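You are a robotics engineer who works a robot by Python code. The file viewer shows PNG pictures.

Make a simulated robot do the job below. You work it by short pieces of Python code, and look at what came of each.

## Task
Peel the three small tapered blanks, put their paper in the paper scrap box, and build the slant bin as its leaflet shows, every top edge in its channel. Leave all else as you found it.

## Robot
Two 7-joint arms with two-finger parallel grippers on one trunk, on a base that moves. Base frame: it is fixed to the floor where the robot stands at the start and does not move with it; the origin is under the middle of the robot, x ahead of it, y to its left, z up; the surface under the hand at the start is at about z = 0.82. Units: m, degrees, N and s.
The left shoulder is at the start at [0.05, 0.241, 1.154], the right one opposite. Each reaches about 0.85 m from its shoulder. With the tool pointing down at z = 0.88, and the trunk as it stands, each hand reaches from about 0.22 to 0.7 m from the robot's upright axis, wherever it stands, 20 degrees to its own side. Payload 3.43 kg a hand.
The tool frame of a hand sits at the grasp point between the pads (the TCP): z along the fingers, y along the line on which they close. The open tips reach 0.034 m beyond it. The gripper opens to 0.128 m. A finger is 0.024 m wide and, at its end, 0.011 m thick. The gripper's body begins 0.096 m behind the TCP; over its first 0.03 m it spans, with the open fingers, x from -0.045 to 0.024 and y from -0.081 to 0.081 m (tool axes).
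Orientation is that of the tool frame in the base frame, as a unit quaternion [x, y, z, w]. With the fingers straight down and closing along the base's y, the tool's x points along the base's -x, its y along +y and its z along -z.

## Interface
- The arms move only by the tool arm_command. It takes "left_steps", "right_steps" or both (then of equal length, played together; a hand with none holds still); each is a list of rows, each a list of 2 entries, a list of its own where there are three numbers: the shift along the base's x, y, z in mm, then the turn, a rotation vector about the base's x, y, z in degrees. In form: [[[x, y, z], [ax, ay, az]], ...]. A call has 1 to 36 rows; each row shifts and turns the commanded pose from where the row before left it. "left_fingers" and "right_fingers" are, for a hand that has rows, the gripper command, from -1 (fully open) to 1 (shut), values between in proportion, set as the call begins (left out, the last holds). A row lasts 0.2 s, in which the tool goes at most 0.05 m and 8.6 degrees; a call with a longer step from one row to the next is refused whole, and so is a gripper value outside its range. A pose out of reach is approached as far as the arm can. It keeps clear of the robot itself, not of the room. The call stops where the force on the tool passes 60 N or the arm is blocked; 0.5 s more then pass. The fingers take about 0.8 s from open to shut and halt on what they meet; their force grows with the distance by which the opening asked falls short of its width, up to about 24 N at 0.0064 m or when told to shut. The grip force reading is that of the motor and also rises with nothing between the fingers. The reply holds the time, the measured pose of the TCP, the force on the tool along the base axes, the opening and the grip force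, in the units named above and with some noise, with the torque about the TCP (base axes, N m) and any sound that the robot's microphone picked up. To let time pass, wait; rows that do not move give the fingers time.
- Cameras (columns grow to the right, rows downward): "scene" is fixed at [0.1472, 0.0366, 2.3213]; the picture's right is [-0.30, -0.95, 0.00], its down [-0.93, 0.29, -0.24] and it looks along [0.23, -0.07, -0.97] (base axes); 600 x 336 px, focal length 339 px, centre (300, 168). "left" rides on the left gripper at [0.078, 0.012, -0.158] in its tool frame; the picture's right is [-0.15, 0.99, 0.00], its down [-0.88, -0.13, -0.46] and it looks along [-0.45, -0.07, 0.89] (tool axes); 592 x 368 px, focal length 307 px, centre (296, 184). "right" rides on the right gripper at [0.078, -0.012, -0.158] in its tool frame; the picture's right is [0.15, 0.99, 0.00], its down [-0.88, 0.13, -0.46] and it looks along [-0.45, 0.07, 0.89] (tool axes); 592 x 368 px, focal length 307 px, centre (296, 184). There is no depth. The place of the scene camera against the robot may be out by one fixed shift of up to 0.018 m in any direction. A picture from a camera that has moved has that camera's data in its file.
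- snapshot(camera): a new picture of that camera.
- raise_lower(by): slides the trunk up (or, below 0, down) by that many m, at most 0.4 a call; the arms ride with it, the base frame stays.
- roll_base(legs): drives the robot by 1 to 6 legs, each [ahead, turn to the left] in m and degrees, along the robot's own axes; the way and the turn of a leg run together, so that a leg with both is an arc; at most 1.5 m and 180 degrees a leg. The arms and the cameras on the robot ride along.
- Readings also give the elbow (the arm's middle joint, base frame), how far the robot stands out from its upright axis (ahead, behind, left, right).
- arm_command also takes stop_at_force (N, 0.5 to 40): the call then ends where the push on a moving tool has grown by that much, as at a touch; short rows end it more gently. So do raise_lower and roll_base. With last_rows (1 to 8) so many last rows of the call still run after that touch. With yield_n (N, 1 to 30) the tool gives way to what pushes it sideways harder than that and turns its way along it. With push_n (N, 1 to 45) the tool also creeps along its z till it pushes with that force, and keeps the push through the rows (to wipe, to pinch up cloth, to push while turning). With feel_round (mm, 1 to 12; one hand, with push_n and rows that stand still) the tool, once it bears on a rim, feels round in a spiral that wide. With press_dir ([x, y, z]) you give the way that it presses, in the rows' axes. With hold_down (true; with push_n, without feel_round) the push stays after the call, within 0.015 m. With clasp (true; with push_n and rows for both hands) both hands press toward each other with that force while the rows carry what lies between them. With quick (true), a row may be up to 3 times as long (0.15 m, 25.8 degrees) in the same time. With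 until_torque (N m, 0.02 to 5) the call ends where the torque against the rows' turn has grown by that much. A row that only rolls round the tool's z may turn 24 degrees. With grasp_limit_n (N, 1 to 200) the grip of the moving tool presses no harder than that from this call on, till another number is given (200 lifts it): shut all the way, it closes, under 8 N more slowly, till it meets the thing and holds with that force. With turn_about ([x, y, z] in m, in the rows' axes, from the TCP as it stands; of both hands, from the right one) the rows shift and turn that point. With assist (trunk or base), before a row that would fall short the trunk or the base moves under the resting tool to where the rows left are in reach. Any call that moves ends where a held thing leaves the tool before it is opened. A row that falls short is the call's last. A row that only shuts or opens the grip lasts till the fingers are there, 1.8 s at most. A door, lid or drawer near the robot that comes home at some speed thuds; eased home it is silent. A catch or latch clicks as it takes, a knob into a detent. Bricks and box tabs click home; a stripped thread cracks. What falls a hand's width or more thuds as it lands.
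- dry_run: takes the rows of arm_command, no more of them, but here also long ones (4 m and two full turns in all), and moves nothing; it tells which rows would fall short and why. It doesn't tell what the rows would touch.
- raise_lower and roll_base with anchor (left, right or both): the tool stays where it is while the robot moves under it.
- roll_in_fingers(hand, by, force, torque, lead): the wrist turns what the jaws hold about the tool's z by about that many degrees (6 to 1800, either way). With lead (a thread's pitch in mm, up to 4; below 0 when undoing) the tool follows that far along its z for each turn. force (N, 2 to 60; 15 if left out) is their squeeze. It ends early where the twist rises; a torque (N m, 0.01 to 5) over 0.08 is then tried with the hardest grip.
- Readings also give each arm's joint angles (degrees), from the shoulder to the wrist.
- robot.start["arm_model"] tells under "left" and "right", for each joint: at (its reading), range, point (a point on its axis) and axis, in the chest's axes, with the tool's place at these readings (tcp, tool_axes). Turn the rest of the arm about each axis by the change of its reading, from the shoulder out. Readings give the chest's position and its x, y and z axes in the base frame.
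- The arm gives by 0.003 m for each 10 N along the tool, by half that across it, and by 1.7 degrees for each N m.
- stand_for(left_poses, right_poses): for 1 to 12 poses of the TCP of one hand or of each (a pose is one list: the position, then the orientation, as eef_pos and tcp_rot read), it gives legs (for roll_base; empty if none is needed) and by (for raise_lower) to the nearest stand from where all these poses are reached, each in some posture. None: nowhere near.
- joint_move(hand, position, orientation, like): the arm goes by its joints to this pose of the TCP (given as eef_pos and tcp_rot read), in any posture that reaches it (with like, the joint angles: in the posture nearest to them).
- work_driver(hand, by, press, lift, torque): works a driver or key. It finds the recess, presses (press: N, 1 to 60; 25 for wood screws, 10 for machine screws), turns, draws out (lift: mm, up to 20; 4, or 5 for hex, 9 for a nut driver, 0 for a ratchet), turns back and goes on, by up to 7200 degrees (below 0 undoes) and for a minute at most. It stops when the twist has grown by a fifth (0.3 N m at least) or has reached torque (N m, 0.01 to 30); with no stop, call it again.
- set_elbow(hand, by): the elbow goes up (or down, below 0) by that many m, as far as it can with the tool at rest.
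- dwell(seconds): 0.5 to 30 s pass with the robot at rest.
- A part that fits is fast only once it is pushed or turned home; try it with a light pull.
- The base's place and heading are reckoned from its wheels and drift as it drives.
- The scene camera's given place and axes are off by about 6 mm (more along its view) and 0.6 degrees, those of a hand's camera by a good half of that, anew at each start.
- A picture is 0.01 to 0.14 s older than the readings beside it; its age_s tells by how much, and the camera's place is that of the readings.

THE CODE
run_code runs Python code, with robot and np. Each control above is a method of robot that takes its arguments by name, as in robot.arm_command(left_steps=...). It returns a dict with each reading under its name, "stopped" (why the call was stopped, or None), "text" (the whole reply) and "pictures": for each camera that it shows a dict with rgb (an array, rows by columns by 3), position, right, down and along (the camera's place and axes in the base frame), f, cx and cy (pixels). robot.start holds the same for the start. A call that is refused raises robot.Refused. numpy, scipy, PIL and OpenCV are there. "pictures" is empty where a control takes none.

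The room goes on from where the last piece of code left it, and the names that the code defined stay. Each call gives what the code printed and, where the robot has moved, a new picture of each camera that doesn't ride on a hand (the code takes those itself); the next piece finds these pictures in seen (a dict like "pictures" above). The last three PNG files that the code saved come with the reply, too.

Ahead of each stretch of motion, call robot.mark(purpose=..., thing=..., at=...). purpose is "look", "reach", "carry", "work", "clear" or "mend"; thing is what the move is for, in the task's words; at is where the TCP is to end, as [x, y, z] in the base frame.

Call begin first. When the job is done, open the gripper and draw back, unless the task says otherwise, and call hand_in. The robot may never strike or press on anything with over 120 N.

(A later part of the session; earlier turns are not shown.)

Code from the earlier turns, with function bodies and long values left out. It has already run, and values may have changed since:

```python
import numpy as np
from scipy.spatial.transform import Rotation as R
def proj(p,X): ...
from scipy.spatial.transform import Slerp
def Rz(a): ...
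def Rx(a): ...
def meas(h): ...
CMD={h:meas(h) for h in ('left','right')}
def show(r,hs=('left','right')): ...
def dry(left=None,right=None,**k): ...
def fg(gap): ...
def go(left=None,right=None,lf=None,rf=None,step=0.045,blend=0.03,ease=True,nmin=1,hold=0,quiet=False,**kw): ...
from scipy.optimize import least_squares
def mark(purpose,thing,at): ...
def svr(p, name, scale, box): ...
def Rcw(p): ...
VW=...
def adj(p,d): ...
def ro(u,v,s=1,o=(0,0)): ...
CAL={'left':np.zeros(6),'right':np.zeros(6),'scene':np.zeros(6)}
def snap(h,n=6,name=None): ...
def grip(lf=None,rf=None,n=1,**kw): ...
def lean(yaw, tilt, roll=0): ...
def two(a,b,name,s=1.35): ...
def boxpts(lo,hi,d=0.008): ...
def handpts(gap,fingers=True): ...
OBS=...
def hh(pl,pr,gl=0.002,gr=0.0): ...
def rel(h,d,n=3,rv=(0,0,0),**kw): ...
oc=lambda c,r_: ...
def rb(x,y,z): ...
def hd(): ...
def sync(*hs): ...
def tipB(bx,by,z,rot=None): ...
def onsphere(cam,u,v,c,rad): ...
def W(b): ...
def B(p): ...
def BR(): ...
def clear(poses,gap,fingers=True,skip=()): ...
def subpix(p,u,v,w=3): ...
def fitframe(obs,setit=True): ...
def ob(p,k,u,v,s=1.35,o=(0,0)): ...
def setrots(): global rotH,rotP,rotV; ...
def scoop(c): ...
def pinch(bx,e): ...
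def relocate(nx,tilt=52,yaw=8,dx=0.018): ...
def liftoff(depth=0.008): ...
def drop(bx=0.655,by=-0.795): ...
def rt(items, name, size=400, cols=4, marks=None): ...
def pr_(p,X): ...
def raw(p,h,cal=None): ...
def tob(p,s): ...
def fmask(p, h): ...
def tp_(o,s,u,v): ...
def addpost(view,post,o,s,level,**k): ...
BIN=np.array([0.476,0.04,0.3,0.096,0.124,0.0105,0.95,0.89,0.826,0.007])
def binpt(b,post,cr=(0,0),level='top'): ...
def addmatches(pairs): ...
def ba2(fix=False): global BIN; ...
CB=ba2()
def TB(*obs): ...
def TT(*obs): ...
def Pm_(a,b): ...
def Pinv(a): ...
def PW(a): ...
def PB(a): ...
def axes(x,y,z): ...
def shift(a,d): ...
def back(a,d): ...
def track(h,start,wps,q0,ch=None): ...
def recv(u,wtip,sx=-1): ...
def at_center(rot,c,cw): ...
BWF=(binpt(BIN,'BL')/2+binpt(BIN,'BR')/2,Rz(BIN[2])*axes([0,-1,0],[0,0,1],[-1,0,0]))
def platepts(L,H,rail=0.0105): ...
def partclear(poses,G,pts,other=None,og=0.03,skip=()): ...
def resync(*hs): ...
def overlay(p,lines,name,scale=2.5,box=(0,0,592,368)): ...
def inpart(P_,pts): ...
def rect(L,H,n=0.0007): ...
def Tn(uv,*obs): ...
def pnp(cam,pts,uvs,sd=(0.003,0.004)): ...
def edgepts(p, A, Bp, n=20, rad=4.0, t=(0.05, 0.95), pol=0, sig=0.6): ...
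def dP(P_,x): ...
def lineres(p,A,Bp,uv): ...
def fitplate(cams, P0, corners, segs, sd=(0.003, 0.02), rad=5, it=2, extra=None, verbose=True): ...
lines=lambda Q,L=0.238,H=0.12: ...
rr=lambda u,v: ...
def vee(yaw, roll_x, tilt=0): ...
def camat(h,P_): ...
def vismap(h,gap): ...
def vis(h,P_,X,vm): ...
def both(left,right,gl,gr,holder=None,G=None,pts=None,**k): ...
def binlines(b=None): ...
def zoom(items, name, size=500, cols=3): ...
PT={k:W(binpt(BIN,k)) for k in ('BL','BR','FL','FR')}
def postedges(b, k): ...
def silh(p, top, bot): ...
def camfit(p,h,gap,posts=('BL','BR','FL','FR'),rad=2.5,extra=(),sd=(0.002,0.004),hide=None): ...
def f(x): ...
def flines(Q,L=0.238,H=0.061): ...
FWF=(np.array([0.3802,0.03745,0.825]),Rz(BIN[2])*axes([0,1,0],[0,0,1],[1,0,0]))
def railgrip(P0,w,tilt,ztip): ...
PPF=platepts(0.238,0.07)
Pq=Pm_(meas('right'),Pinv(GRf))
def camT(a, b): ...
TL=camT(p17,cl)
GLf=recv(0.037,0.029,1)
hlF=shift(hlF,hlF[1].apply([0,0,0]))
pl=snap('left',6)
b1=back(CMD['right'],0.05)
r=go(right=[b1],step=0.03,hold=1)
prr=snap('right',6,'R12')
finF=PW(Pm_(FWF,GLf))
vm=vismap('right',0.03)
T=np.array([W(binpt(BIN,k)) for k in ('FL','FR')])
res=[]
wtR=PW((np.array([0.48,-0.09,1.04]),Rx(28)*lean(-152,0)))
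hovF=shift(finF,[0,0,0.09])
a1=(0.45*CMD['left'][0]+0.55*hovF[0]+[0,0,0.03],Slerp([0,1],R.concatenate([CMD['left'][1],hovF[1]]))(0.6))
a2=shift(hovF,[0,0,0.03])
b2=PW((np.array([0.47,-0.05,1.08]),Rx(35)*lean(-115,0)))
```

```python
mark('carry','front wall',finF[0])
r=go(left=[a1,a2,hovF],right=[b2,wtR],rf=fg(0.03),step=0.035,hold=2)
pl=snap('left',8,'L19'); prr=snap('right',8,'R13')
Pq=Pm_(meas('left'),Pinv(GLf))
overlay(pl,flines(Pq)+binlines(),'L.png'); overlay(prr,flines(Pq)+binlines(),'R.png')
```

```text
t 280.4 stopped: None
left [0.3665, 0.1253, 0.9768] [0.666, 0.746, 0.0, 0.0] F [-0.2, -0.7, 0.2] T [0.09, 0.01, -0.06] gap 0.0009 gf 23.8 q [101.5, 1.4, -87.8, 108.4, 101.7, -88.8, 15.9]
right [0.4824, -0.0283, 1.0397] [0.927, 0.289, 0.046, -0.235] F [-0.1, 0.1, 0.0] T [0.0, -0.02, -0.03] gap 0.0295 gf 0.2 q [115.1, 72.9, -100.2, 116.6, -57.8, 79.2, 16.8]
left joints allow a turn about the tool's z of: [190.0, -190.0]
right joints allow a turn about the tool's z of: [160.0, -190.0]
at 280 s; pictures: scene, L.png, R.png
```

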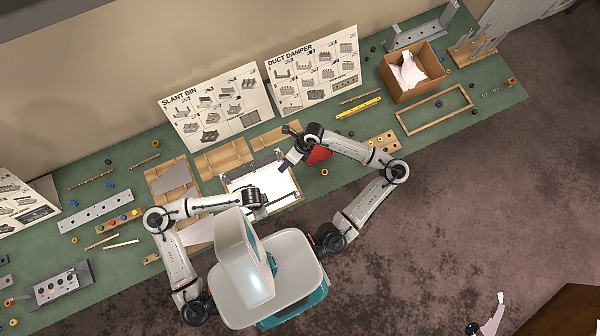

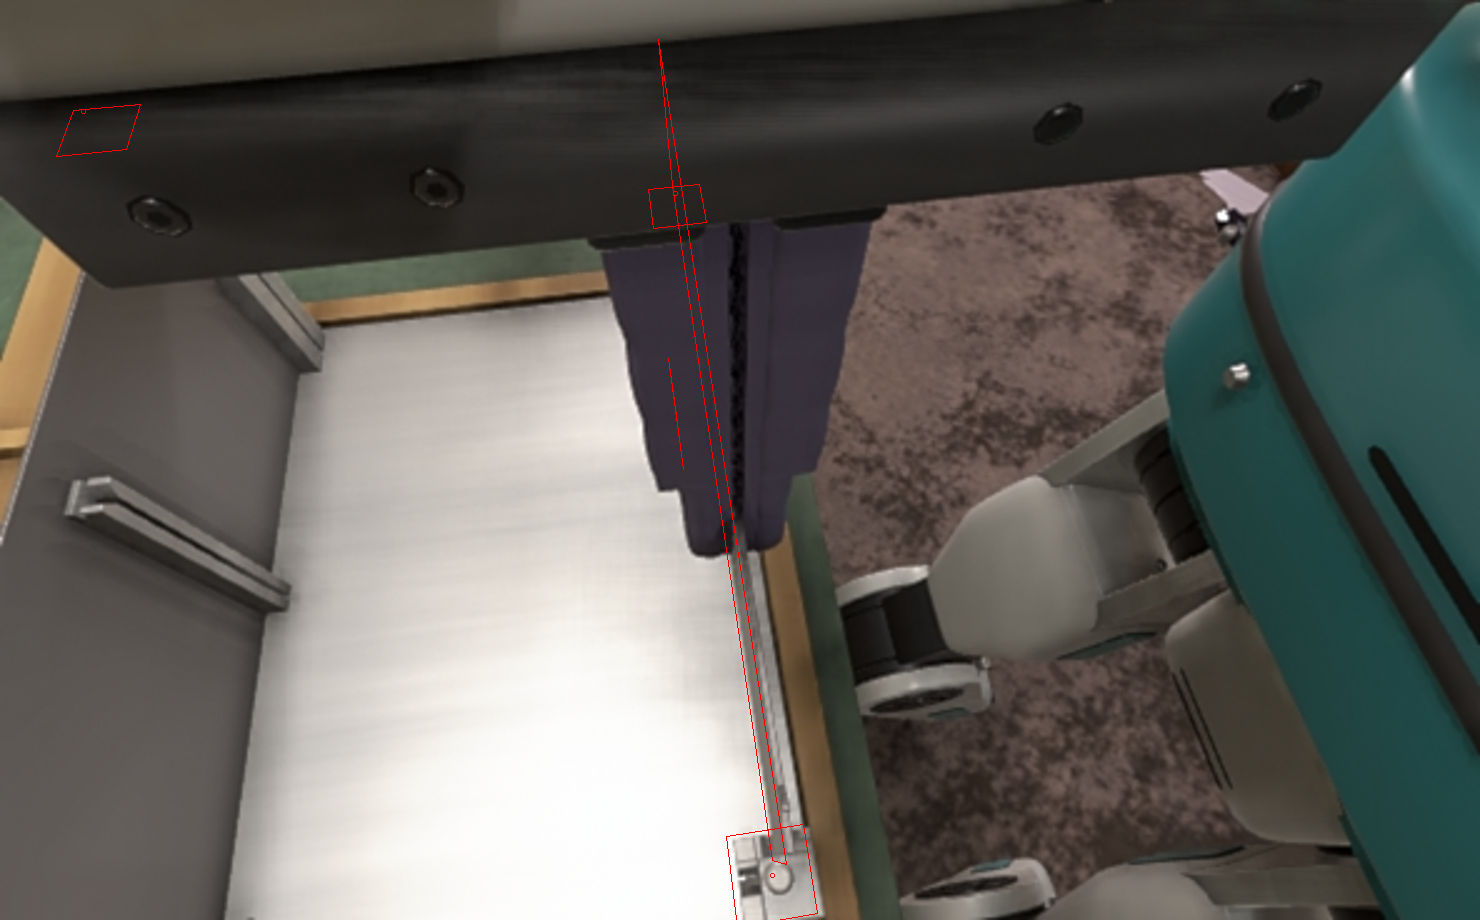

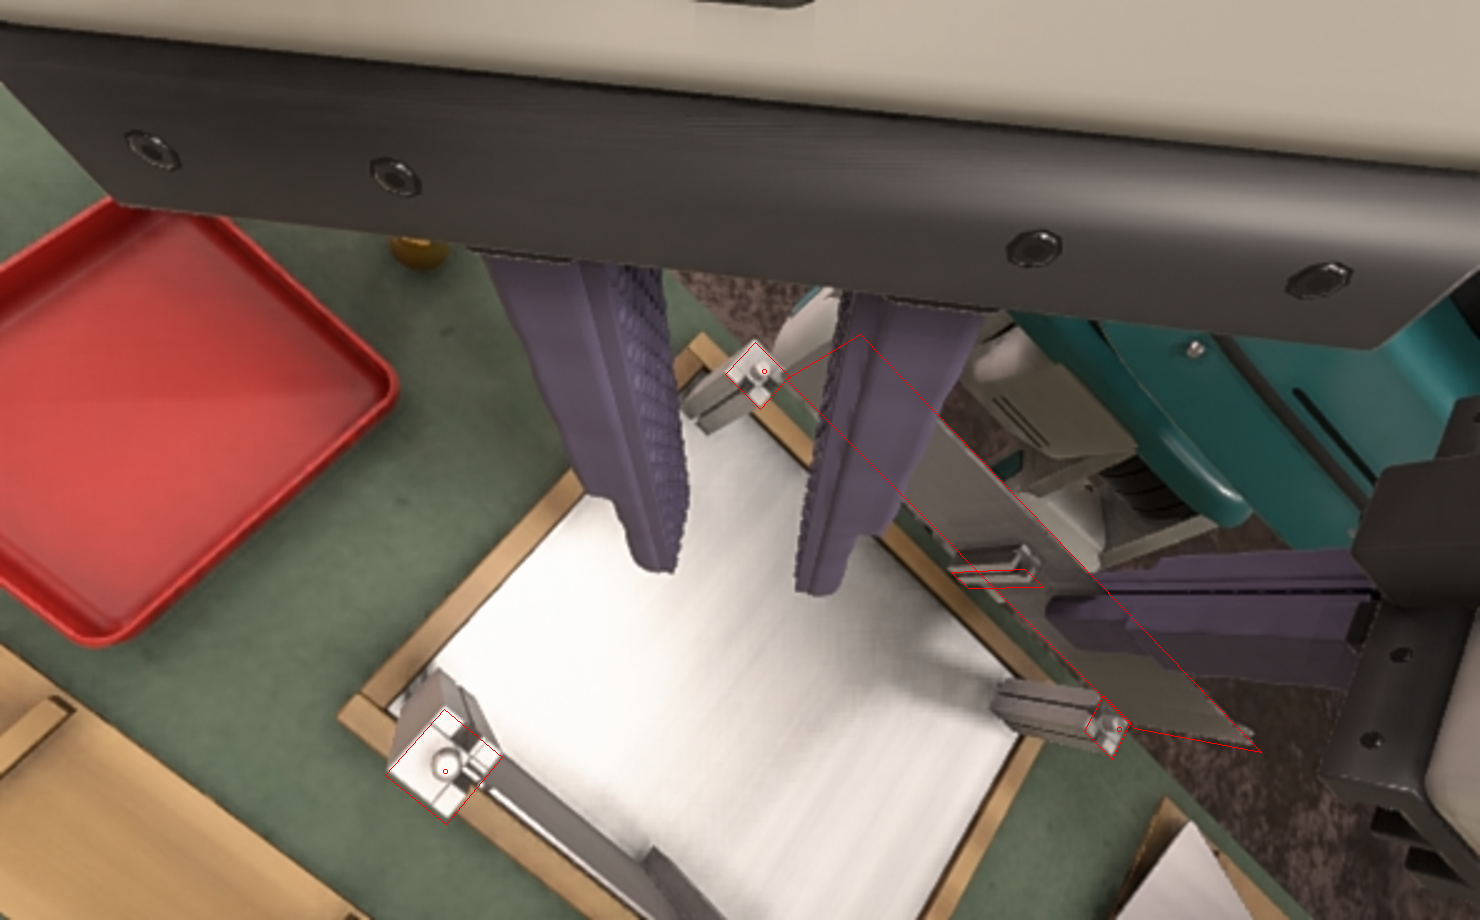

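```python
cr=camfit(prr,'right',0.03,posts=('BR','FR','FL'),rad=3.5)
bwl=PW(BWF); ex=[(inpart(bwl,np.array([-0.1,0,0.0007])),inpart(bwl,np.array([0.1,0,0.0007])),16,(0.02,0.98)),(inpart(bwl,np.array([-0.1,0.122,-0.0007])),inpart(bwl,np.array([0.1,0.122,-0.0007])),10,(0.3,0.8))]
cl=camfit(pl,'left',0.001,posts=('FL','BR'),rad=3.5)
LS=flines(Pq)+binlines()
zoom([(cr,PT['FR']+[0,0,0.01],24,LS),(cr,PT['FL']+[0,0,0.04],40,LS),(cl,PT['FL']+[0,-0.01,0.01],26,LS),(cr,PT['FR']+[0,0,0.01],24,None),(cr,PT['FL']+[0,0,0.04],40,None),(cl,PT['FL']+[0,-0.01,0.01],26,None)],'T.png')
```

```text
cam shift mm [0.8 0.8 0.3] rot [0.06 0.   0.09] n 83 mad px 0.18
cam shift mm [ 1.5 -2.   1.5] rot [ 0.3  -0.    0.05] n 17 mad px 0.13
at 280 s; pictures: T.png
```

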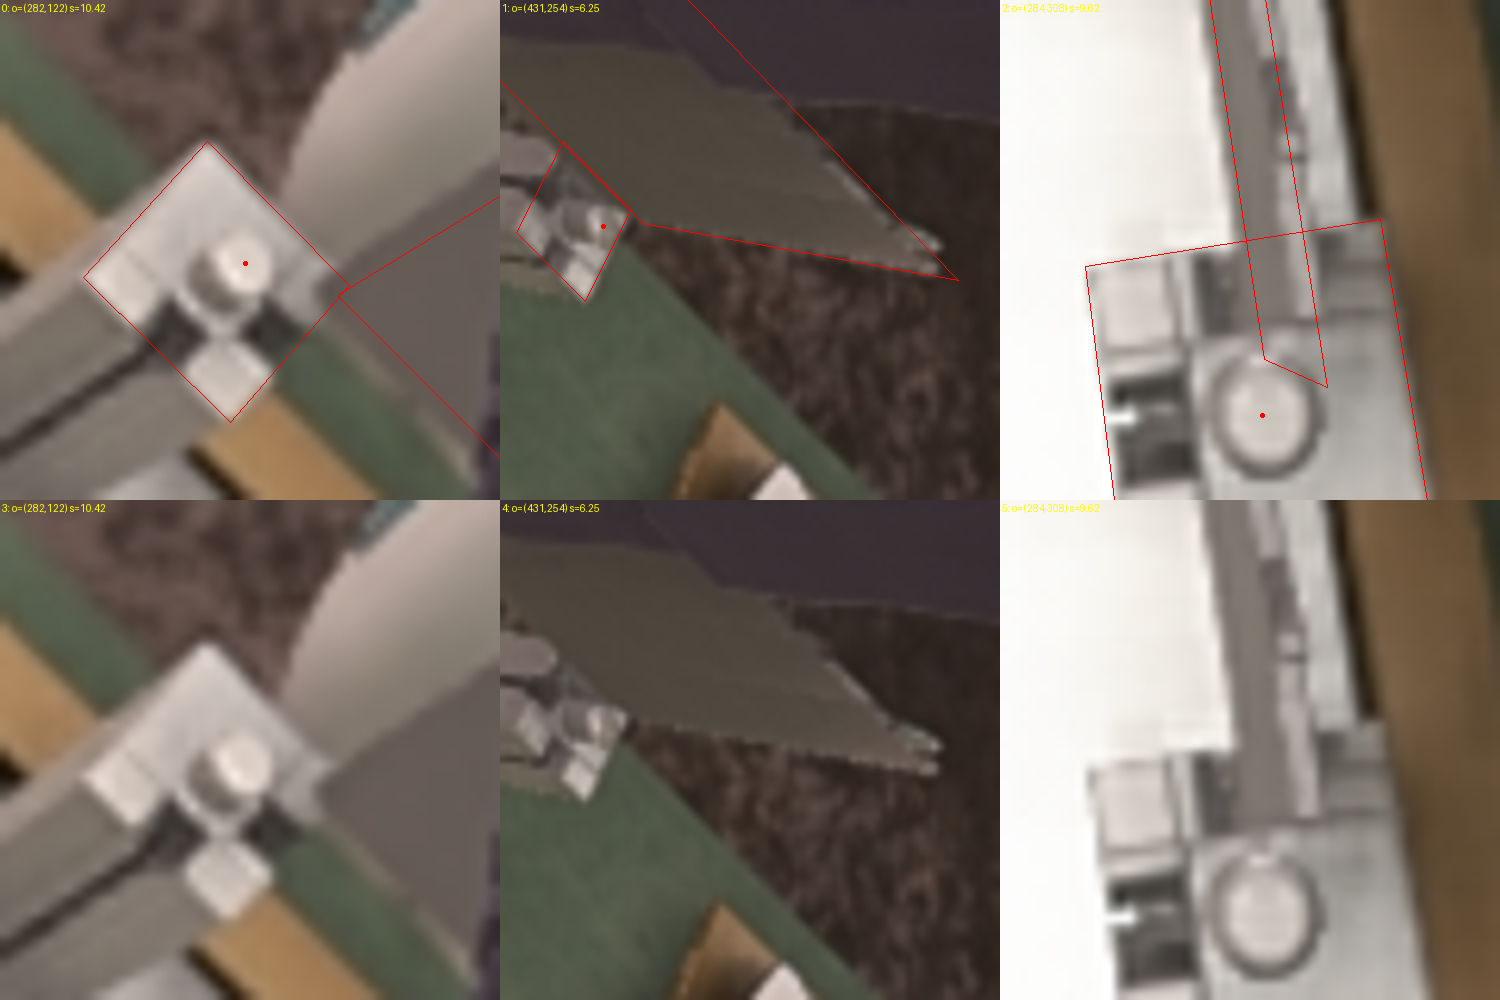

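```python
CF=np.array(rect(0.238,0.060))[:4]
cuv=np.array(ro(298,317,9.62,(284,308)))
Pf=fitplate([cr,cl],Pq,CF,[[(0,1,0.02,0.1),(0,1,0.4,0.47),(0,1,0.6,0.85),(1,2,0.15,0.9),(2,3,0.42,0.68),(3,0,0.6,0.92)],[(0,1,0.68,0.95)]],sd=(0.004,0.015),rad=3.5,extra=lambda Q:(proj(cl,inpart(Q,CF[2]))-cuv)/0.5)
print(B(inpart(Pf,np.array(rect(0.238,0.06,0)))[:4]))
print('want',inpart(FWF,np.array(rect(0.238,0.06,0)))[:4])
LS=flines(Pf,0.238,0.06)+binlines()
zoom([(cr,PT['FR']+[0,0,0.01],24,LS),(cr,PT['FL']+[0,0,0.04],40,LS),(cl,PT['FL']+[0,-0.01,0.01],26,LS),(cr,inpart(Pf,np.array([0,0.03,0])),40,LS)],'T.png',size=390,cols=4)
```

```text
d mm [-1.2 -5.1  0. ] deg [-1.68 -0.72  2.4 ] res [(0, 1, 14, 0.3, 0.44), (0, 1, 9, -0.04, 0.38), (0, 1, 10, 0.36, 0.21), (1, 2, 14, 0.73, 0.61), (2, 3, 14, 0.86, 0.74), (3, 0, 14, 0.3, 0.13), (0, 1, 14, -0.42, 0.34)]
[[ 0.3788 -0.0806  0.9038]
 [ 0.3815  0.1572  0.9137]
 [ 0.3797  0.1547  0.9737]
 [ 0.377  -0.0831  0.9637]]
want [[ 0.3795 -0.0815  0.825 ]
 [ 0.3809  0.1564  0.825 ]
 [ 0.3809  0.1564  0.885 ]
 [ 0.3795 -0.0815  0.885 ]]
at 280 s; pictures: T.png
```

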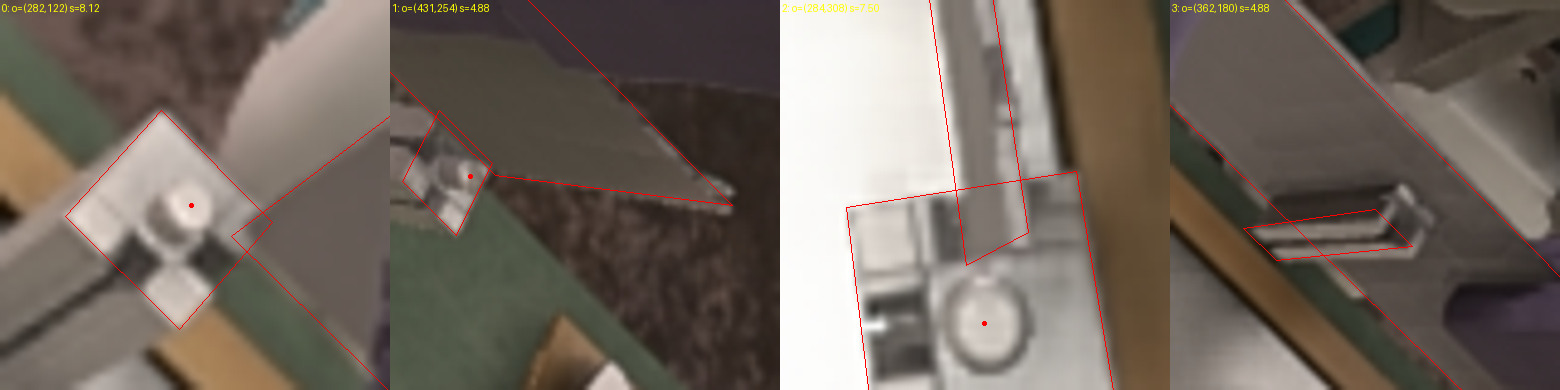

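```python
svr(prr,'R.png',6,(290,120,540,310))
p12=adj(VW['R12'][1],CAL['right'])
hl_read=hlF
P12=fitplate([p12],Pm_(Pm_(TL,hlF),Pinv(GLf)),CF,[[(0,1,0.05,0.35),(0,1,0.7,0.95),(1,2,0.15,0.9),(2,3,0.05,0.22),(2,3,0.42,0.95),(3,0,0.1,0.85)]],sd=(0.003,0.02),rad=5)
overlay(p12,flines(P12,0.238,0.06),'L.png',4,(110,170,480,330))
```

```text
d mm [-0.3 -2.5 -2.4] deg [-1.56  0.03  0.16] res [(0, 1, 14, 0.01, 0.11), (0, 1, 14, 0.09, 0.17), (1, 2, 14, -0.09, 0.24), (2, 3, 14, 0.13, 0.58), (2, 3, 14, 0.07, 0.15), (3, 0, 14, -0.02, 0.16)]
at 280 s; pictures: R.png, L.png
```

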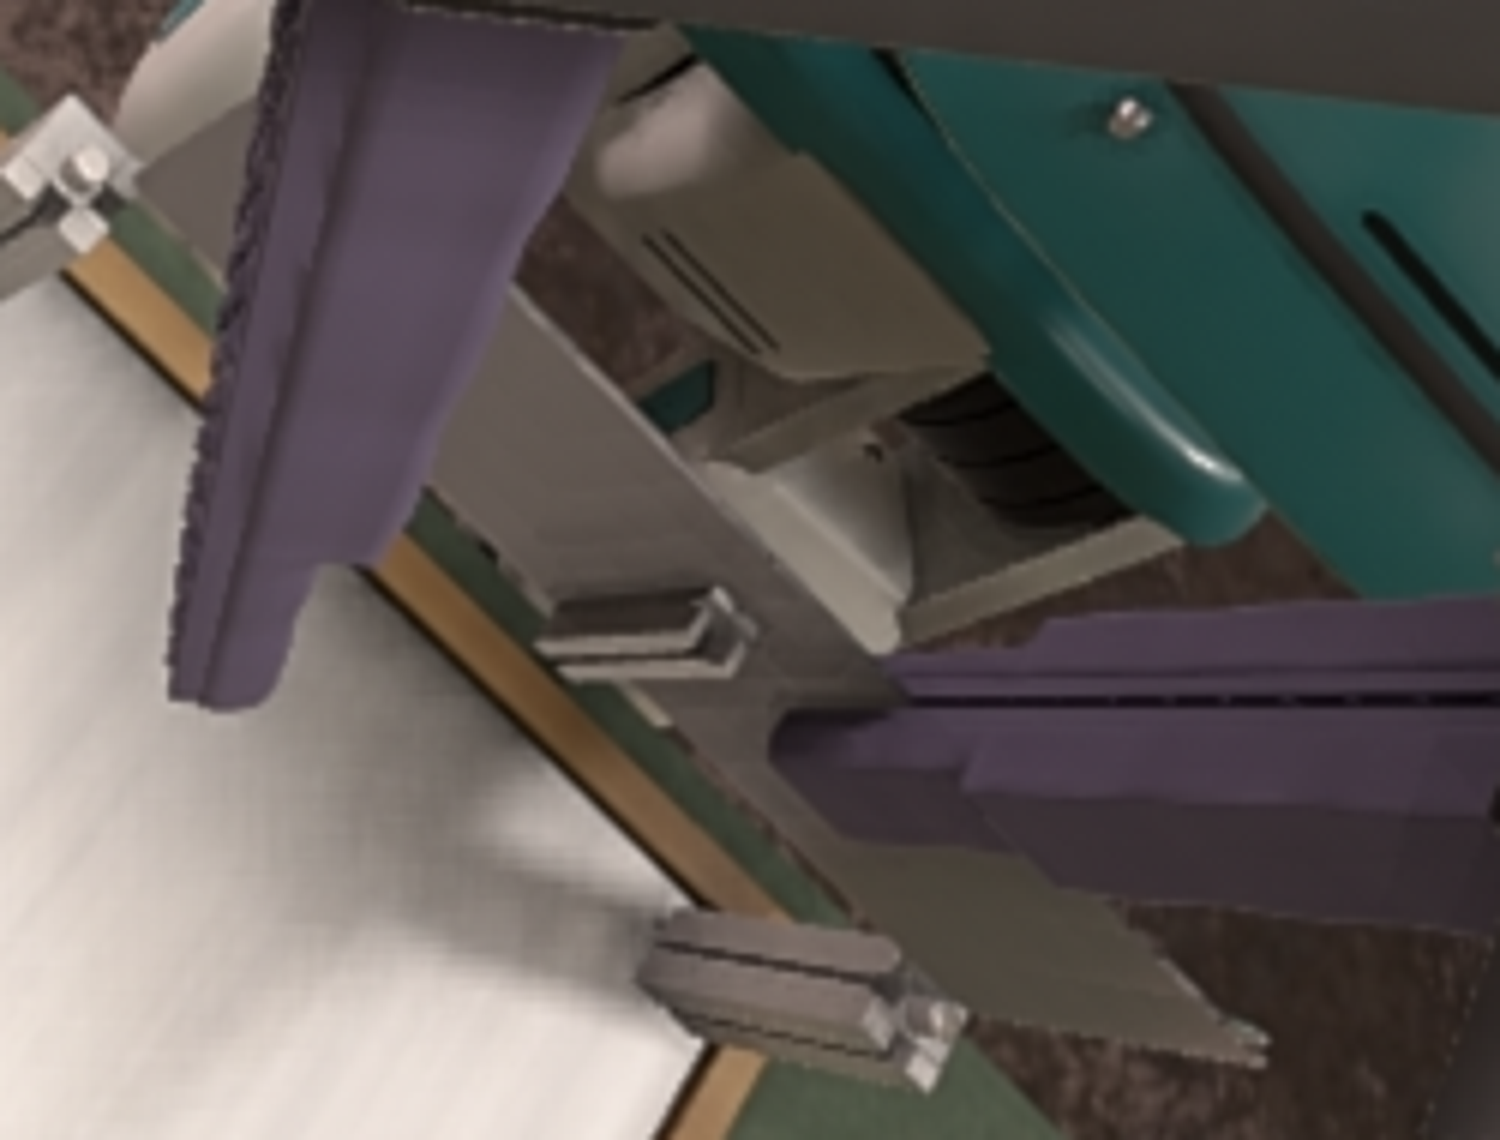

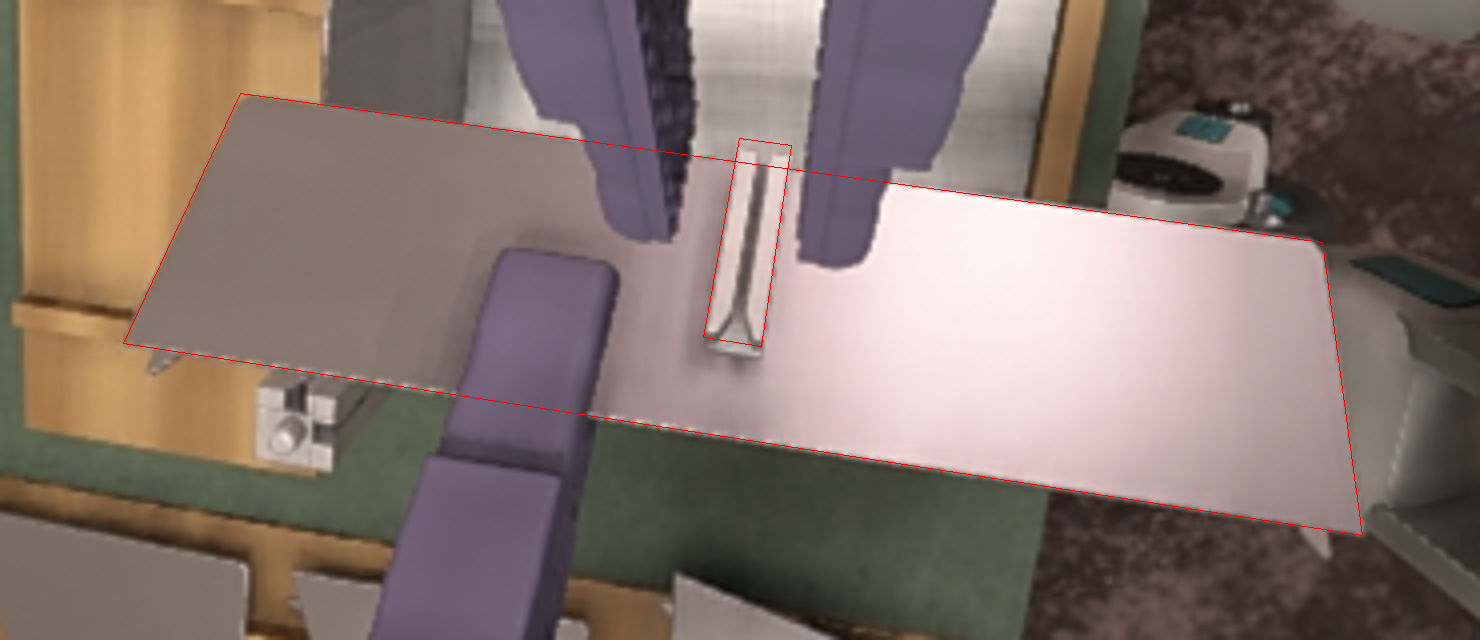

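```python
rr=lambda *a:np.array([ro(u,v,6,(290,120)) for u,v in a])
ll=lambda *a:np.array([ro(u,v,9.62,(284,308)) for u,v in a])
def f(x):
    Q=dP(Pq,x); H=0.061+x[6]; C=inpart(Q,np.array(rect(0.238,H))[:4]); Cb=inpart(Q,np.array(rect(0.238,H,-0.0007))[:4])
    rl=inpart(Q,np.array([[-0.0056,0.001,0.0105+x[7]],[0.0056,0.001,0.0105+x[7]],[-0.0056,H-0.014,0.0105+x[7]],[0.0056,H-0.014,0.0105+x[7]]]))
    c2=adj(cl,np.concatenate([x[8:11],[0,0,0]]))
    o=[lineres(cr,C[0],C[3],rr((142,167),(240,108)))/0.4,lineres(cr,C[0],C[1],rr((146,200),(220,272),(445,503),(541,600),(700,745),(845,902)))/0.4,
       lineres(cr,Cb[2],Cb[3],rr((520,288),(690,460),(860,640),(1165,958)))/0.4,lineres(cr,C[1],C[2],rr((985,1021),(1120,1041),(1250,1062)))/0.4,
       (proj(cr,C[2])-rr((1268,1064))[0])/0.6,
       lineres(cr,rl[0],rl[2],rr((545,639),(690,622)))/0.5,lineres(cr,rl[1],rl[3],rr((570,679),(730,676)))/0.5,
       lineres(c2,C[0],C[1],ll((201,0),(217,120),(233,240)))/0.3,(proj(c2,C[2])-ll((297,317))[0])/0.4,lineres(c2,C[2],C[3],ll((252,10),(278,180)))/0.5,
       x[:3]/0.004,x[3:5]/0.006,x[5:6]/0.05,x[6:8]/0.001,x[8:11]/0.0003]
    return np.concatenate(o)
s=least_squares(f,np.zeros(11),x_scale=0.001,loss='soft_l1'); print((s.x[:3]*1000).round(1),np.degrees(s.x[3:6]).round(2),s.x[6:]*1000); print(s.fun.round(1))
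cov=np.linalg.inv(s.jac.T@s.jac); print('sd',np.sqrt(np.diag(cov))[:3]*1000,np.degrees(np.sqrt(np.diag(cov))[3:6]))
Pf=dP(Pq,s.x); print(B(inpart(Pf,np.array(rect(0.238,0.061,0)))[:4]))
overlay(cr,flines(Pf),'R.png',6,(290,120,540,310))
```

```text
[-2.5 -3.6  0.6] [ 0.01 -0.18  0.41] [ 0.8161  0.1269  0.2372 -0.1744 -0.0735]
[-0.6  0.9 -0.1 -0.6  1.4  1.8 -2.2  1.5 -0.1  1.  -0.2 -1.   1.7  0.2 -0.6  1.4 -0.5  0.3 -2.3  0.1  0.8 -0.9 -0.3  0.3 -0.5 -0.2  0.1  0.1 -0.6 -0.9  0.2  0.  -0.5
  0.1  0.8  0.1  0.8 -0.6 -0.2]
sd [0.5772 1.4094 0.6533] [0.1623 0.2796 0.4936]
[[ 0.3804 -0.082   0.9094]
 [ 0.381   0.156   0.9111]
 [ 0.381   0.1555  0.9721]
 [ 0.3804 -0.0825  0.9704]]
at 280 s; pictures: R.png
```

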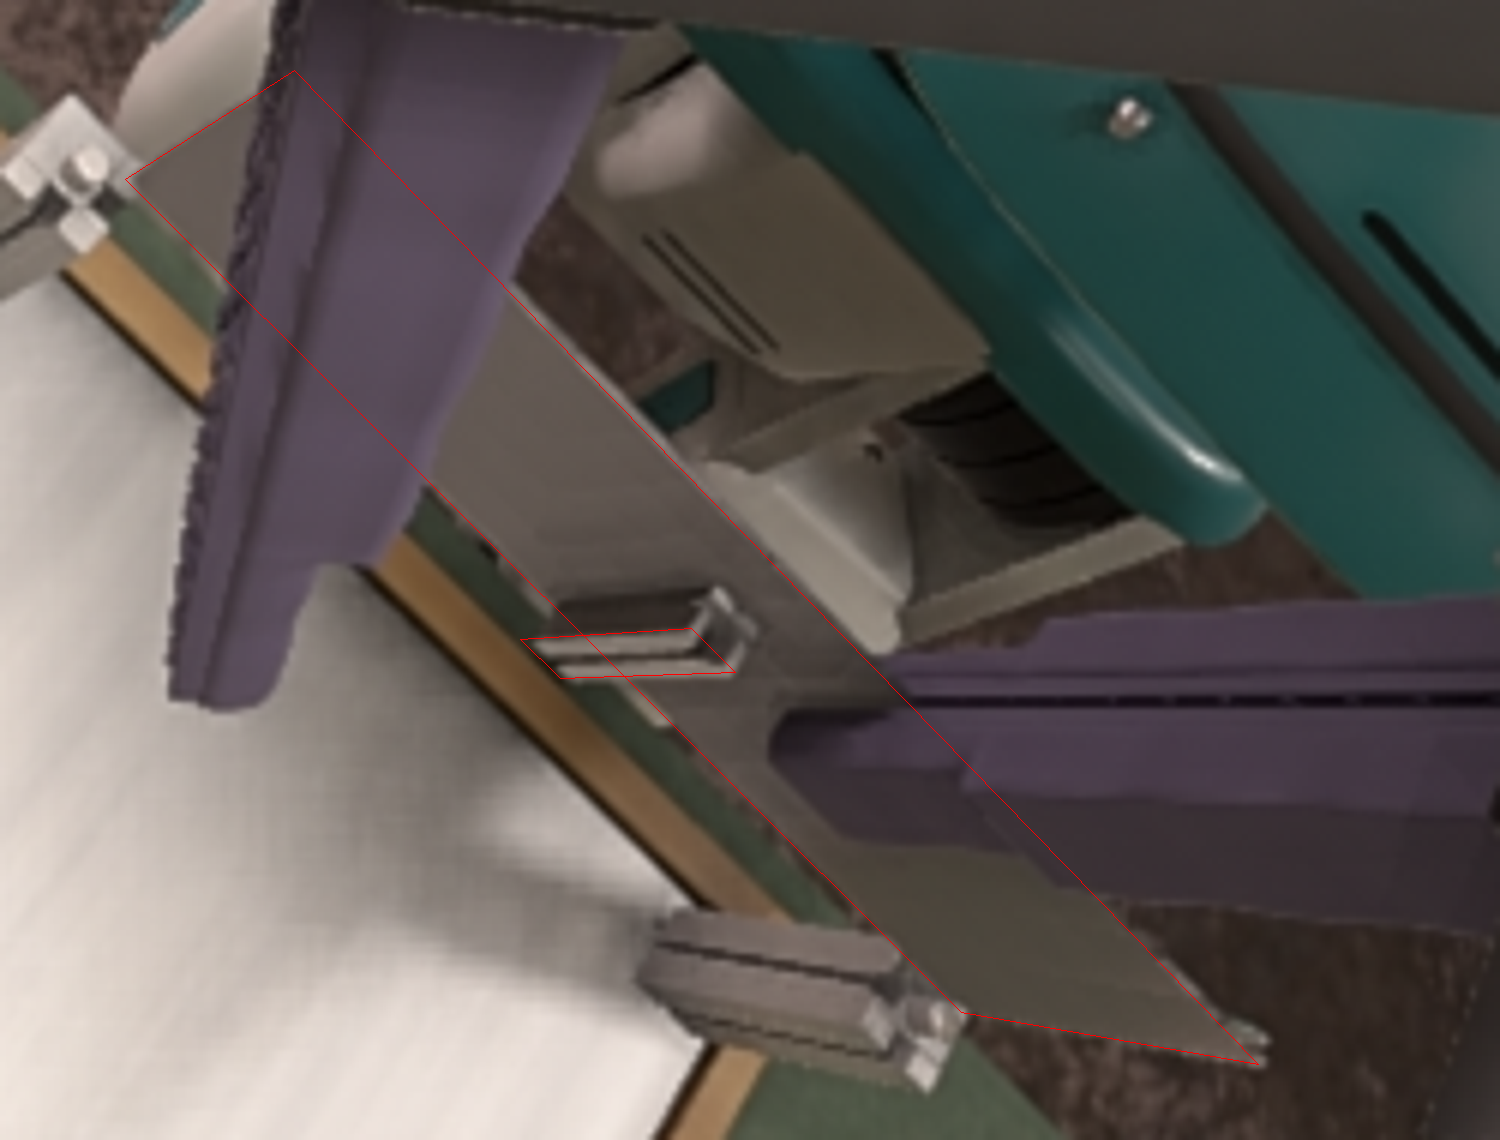

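```python
mark('work','front wall',finF[0])
c=CMD['left']; d=BR().apply([-0.0003,0.0005,0])
r=go(left=[shift(c,d+[0,0,-0.006]),shift(c,d+[0,0,-0.034])],step=0.006,blend=0.002,ease=False,stop_at_force=4)
p2=snap('right',6); p3=snap('left',4)
zoom([(p2,PT['FR'],24,None),(p2,PT['FL'],24,None),(p2,W([0.38,0.04,0.9]),110,None)],'T.png')
```

```text
t 282.2 stopped: None
left [0.3663, 0.1249, 0.9428] [0.667, 0.745, -0.001, -0.001] F [-1.7, 0.0, 0.0] T [0.04, 0.13, -0.06] gap 0.0009 gf 23.7 q [98.2, 1.3, -91.5, 109.2, 97.5, -86.1, 16.2]
left joints allow a turn about the tool's z of: [180.0, -160.0]
at 282 s; pictures: scene, T.png
```

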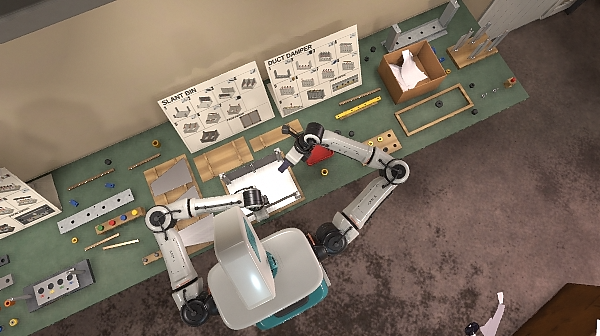

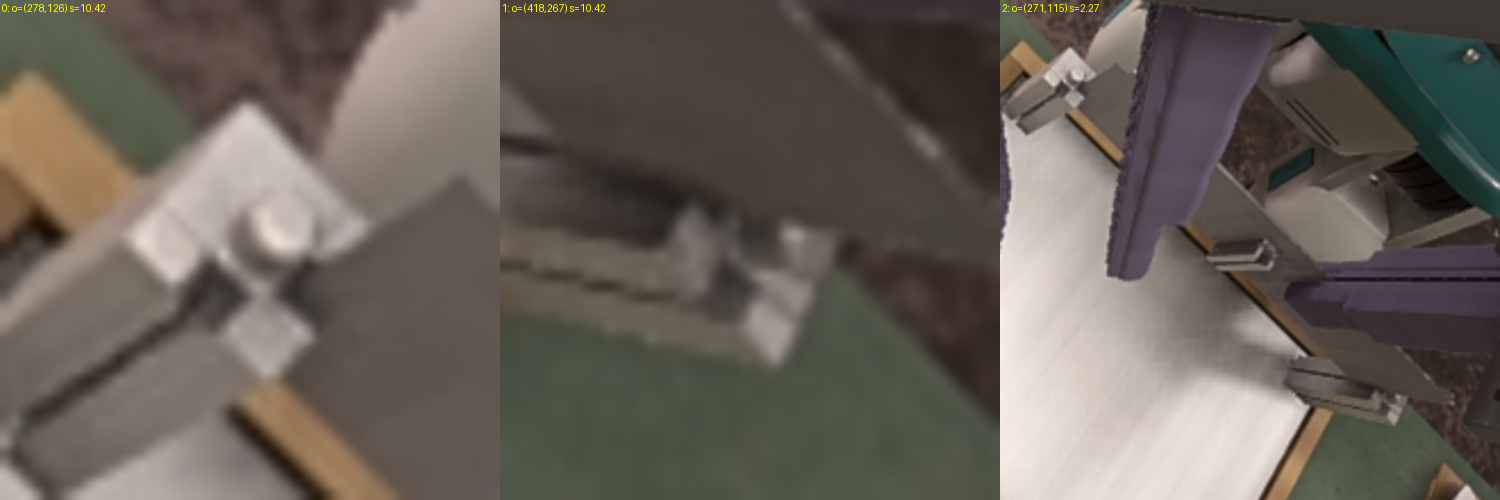

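```python
c=CMD['left']
r=go(left=[shift(c,[0,0,-0.056])],step=0.008,ease=False,stop_at_force=8)
print(B(meas('left')[0]),B(finF[0]))
p2=snap('right',6); cr=camfit(p2,'right',0.03,posts=('BR','FR'),rad=3.5)
overlay(cr,flines(PW(FWF)),'R.png',6,(260,120,510,310))
```

```text
t 284.9 stopped: None
left [0.3681, 0.1245, 0.8907] [0.667, 0.745, 0.0, 0.001] F [-1.3, 0.7, 4.7] T [-0.01, -0.01, -0.09] gap 0.0009 gf 24.0 q [94.2, 0.6, -98.3, 109.3, 91.2, -80.7, 17.1]
left joints allow a turn about the tool's z of: [180.0, -150.0]
[0.3816 0.0755 0.8907] [0.3804 0.0744 0.888 ]
cam shift mm [0.6 0.3 0.8] rot [ 0.12 -0.03  0.01] n 60 mad px 0.16
at 285 s; pictures: scene, R.png
```

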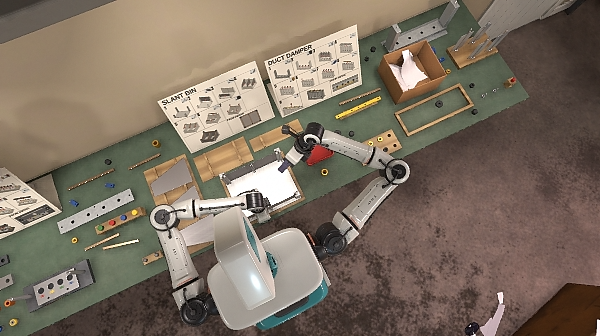

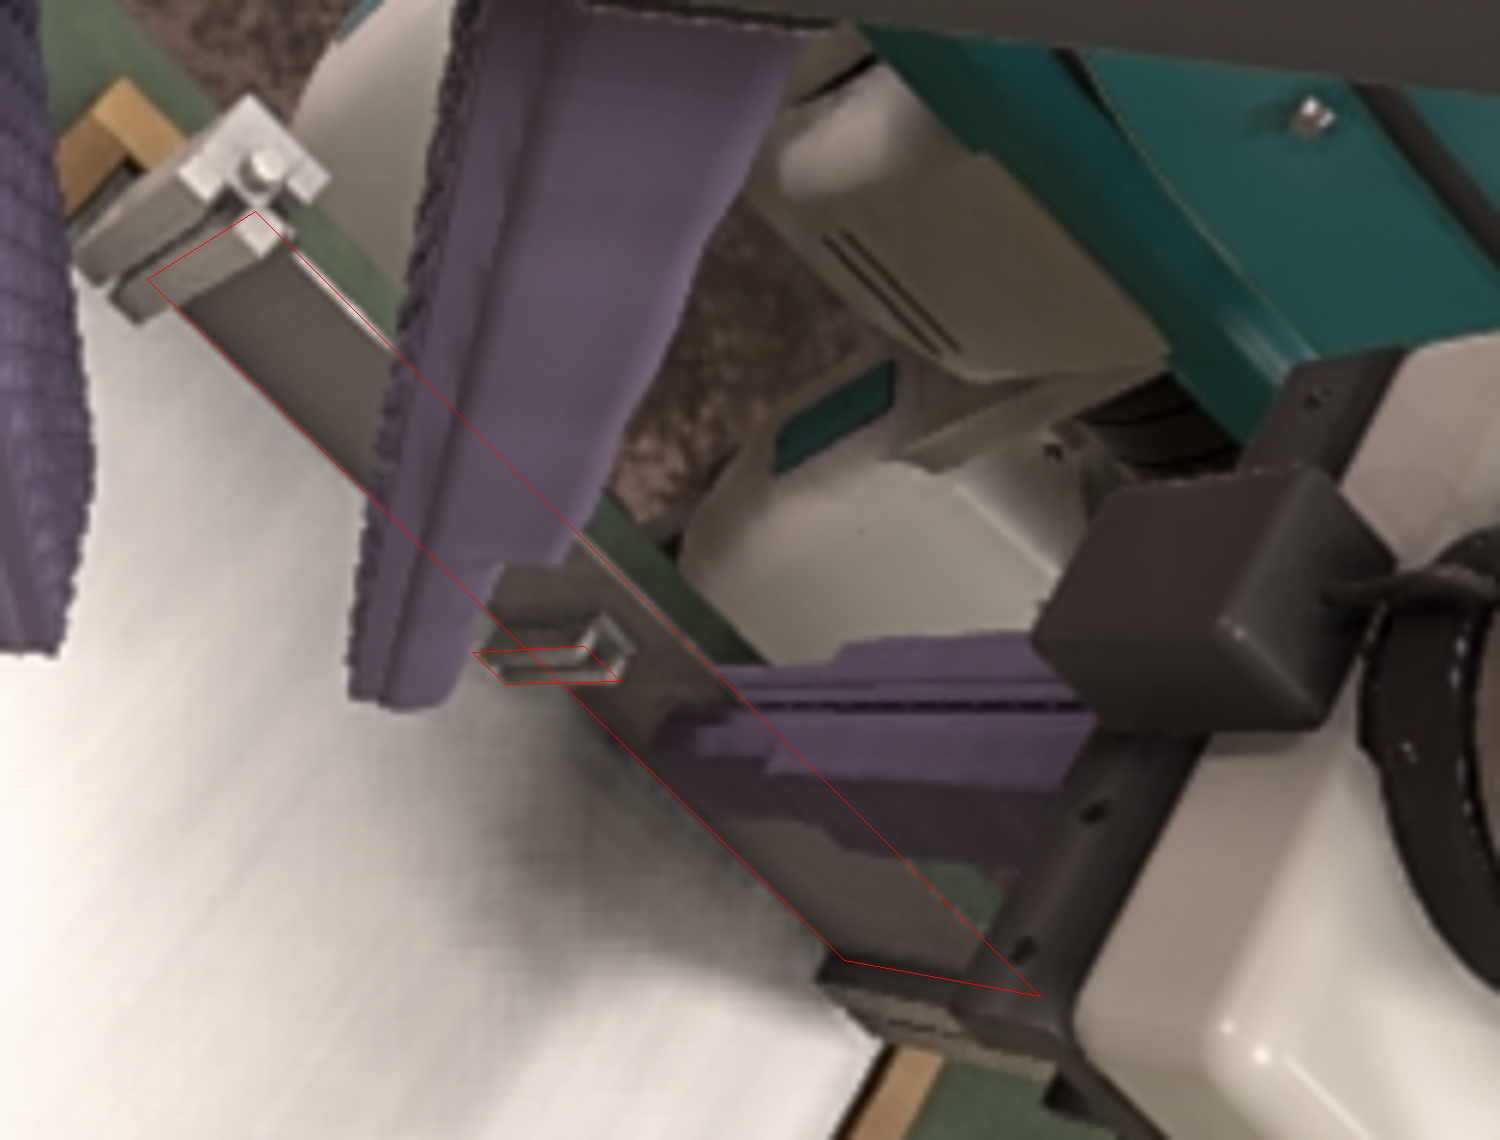

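```python
OBS['frontwall']=((0.378,-0.08,0.82),(0.382,0.155,0.894))
def trap(L=0.178,Hb=0.121,Hs=0.062,n=0.0007): return np.array([[-L/2,0,n],[L/2,0,n],[L/2,Hb,n],[-L/2,Hs,n],[-L/2,0,n]])
def lying(bx,by,a): return (np.array([bx,by,0.8343]),Rz(-90+a))
BK={'A':lying(0.3785,0.3865,-14.6),'B':lying(0.505,0.39,5),'C':lying(0.65,0.39,0)}
print(list(VW.keys()), list(CB.keys()))
def tow(p):
    q=dict(p); q['position']=W(p['position'])
    for k in ('right','down','along'): q[k]=BR().apply(p[k])
    return q
c14=tow(CB['L14']); c6=tow(CB['R6'])
LSB=[inpart(PW(v),trap()) for v in BK.values()]
overlay(c14,LSB,'L.png'); overlay(c6,LSB,'R.png')
```

```text
['L0', 'L1', 'L2', 'L3', 'L4', 'R0', 'S2', 'L5', 'L14', 'R6', 'L15', 'L.png', 'R.png', 'R7', 'L16', 'R8', 'R9', 'L17', 'R10', 'R11', 'L18', 'R12', 'L19', 'R13'] ['L0', 'L1', 'L2', 'L3', 'L4', 'L5', 'R0', 'L11', 'R4', 'L12', 'R5', 'L13', 'L14', 'R6']
at 285 s; pictures: L.png, R.png
```

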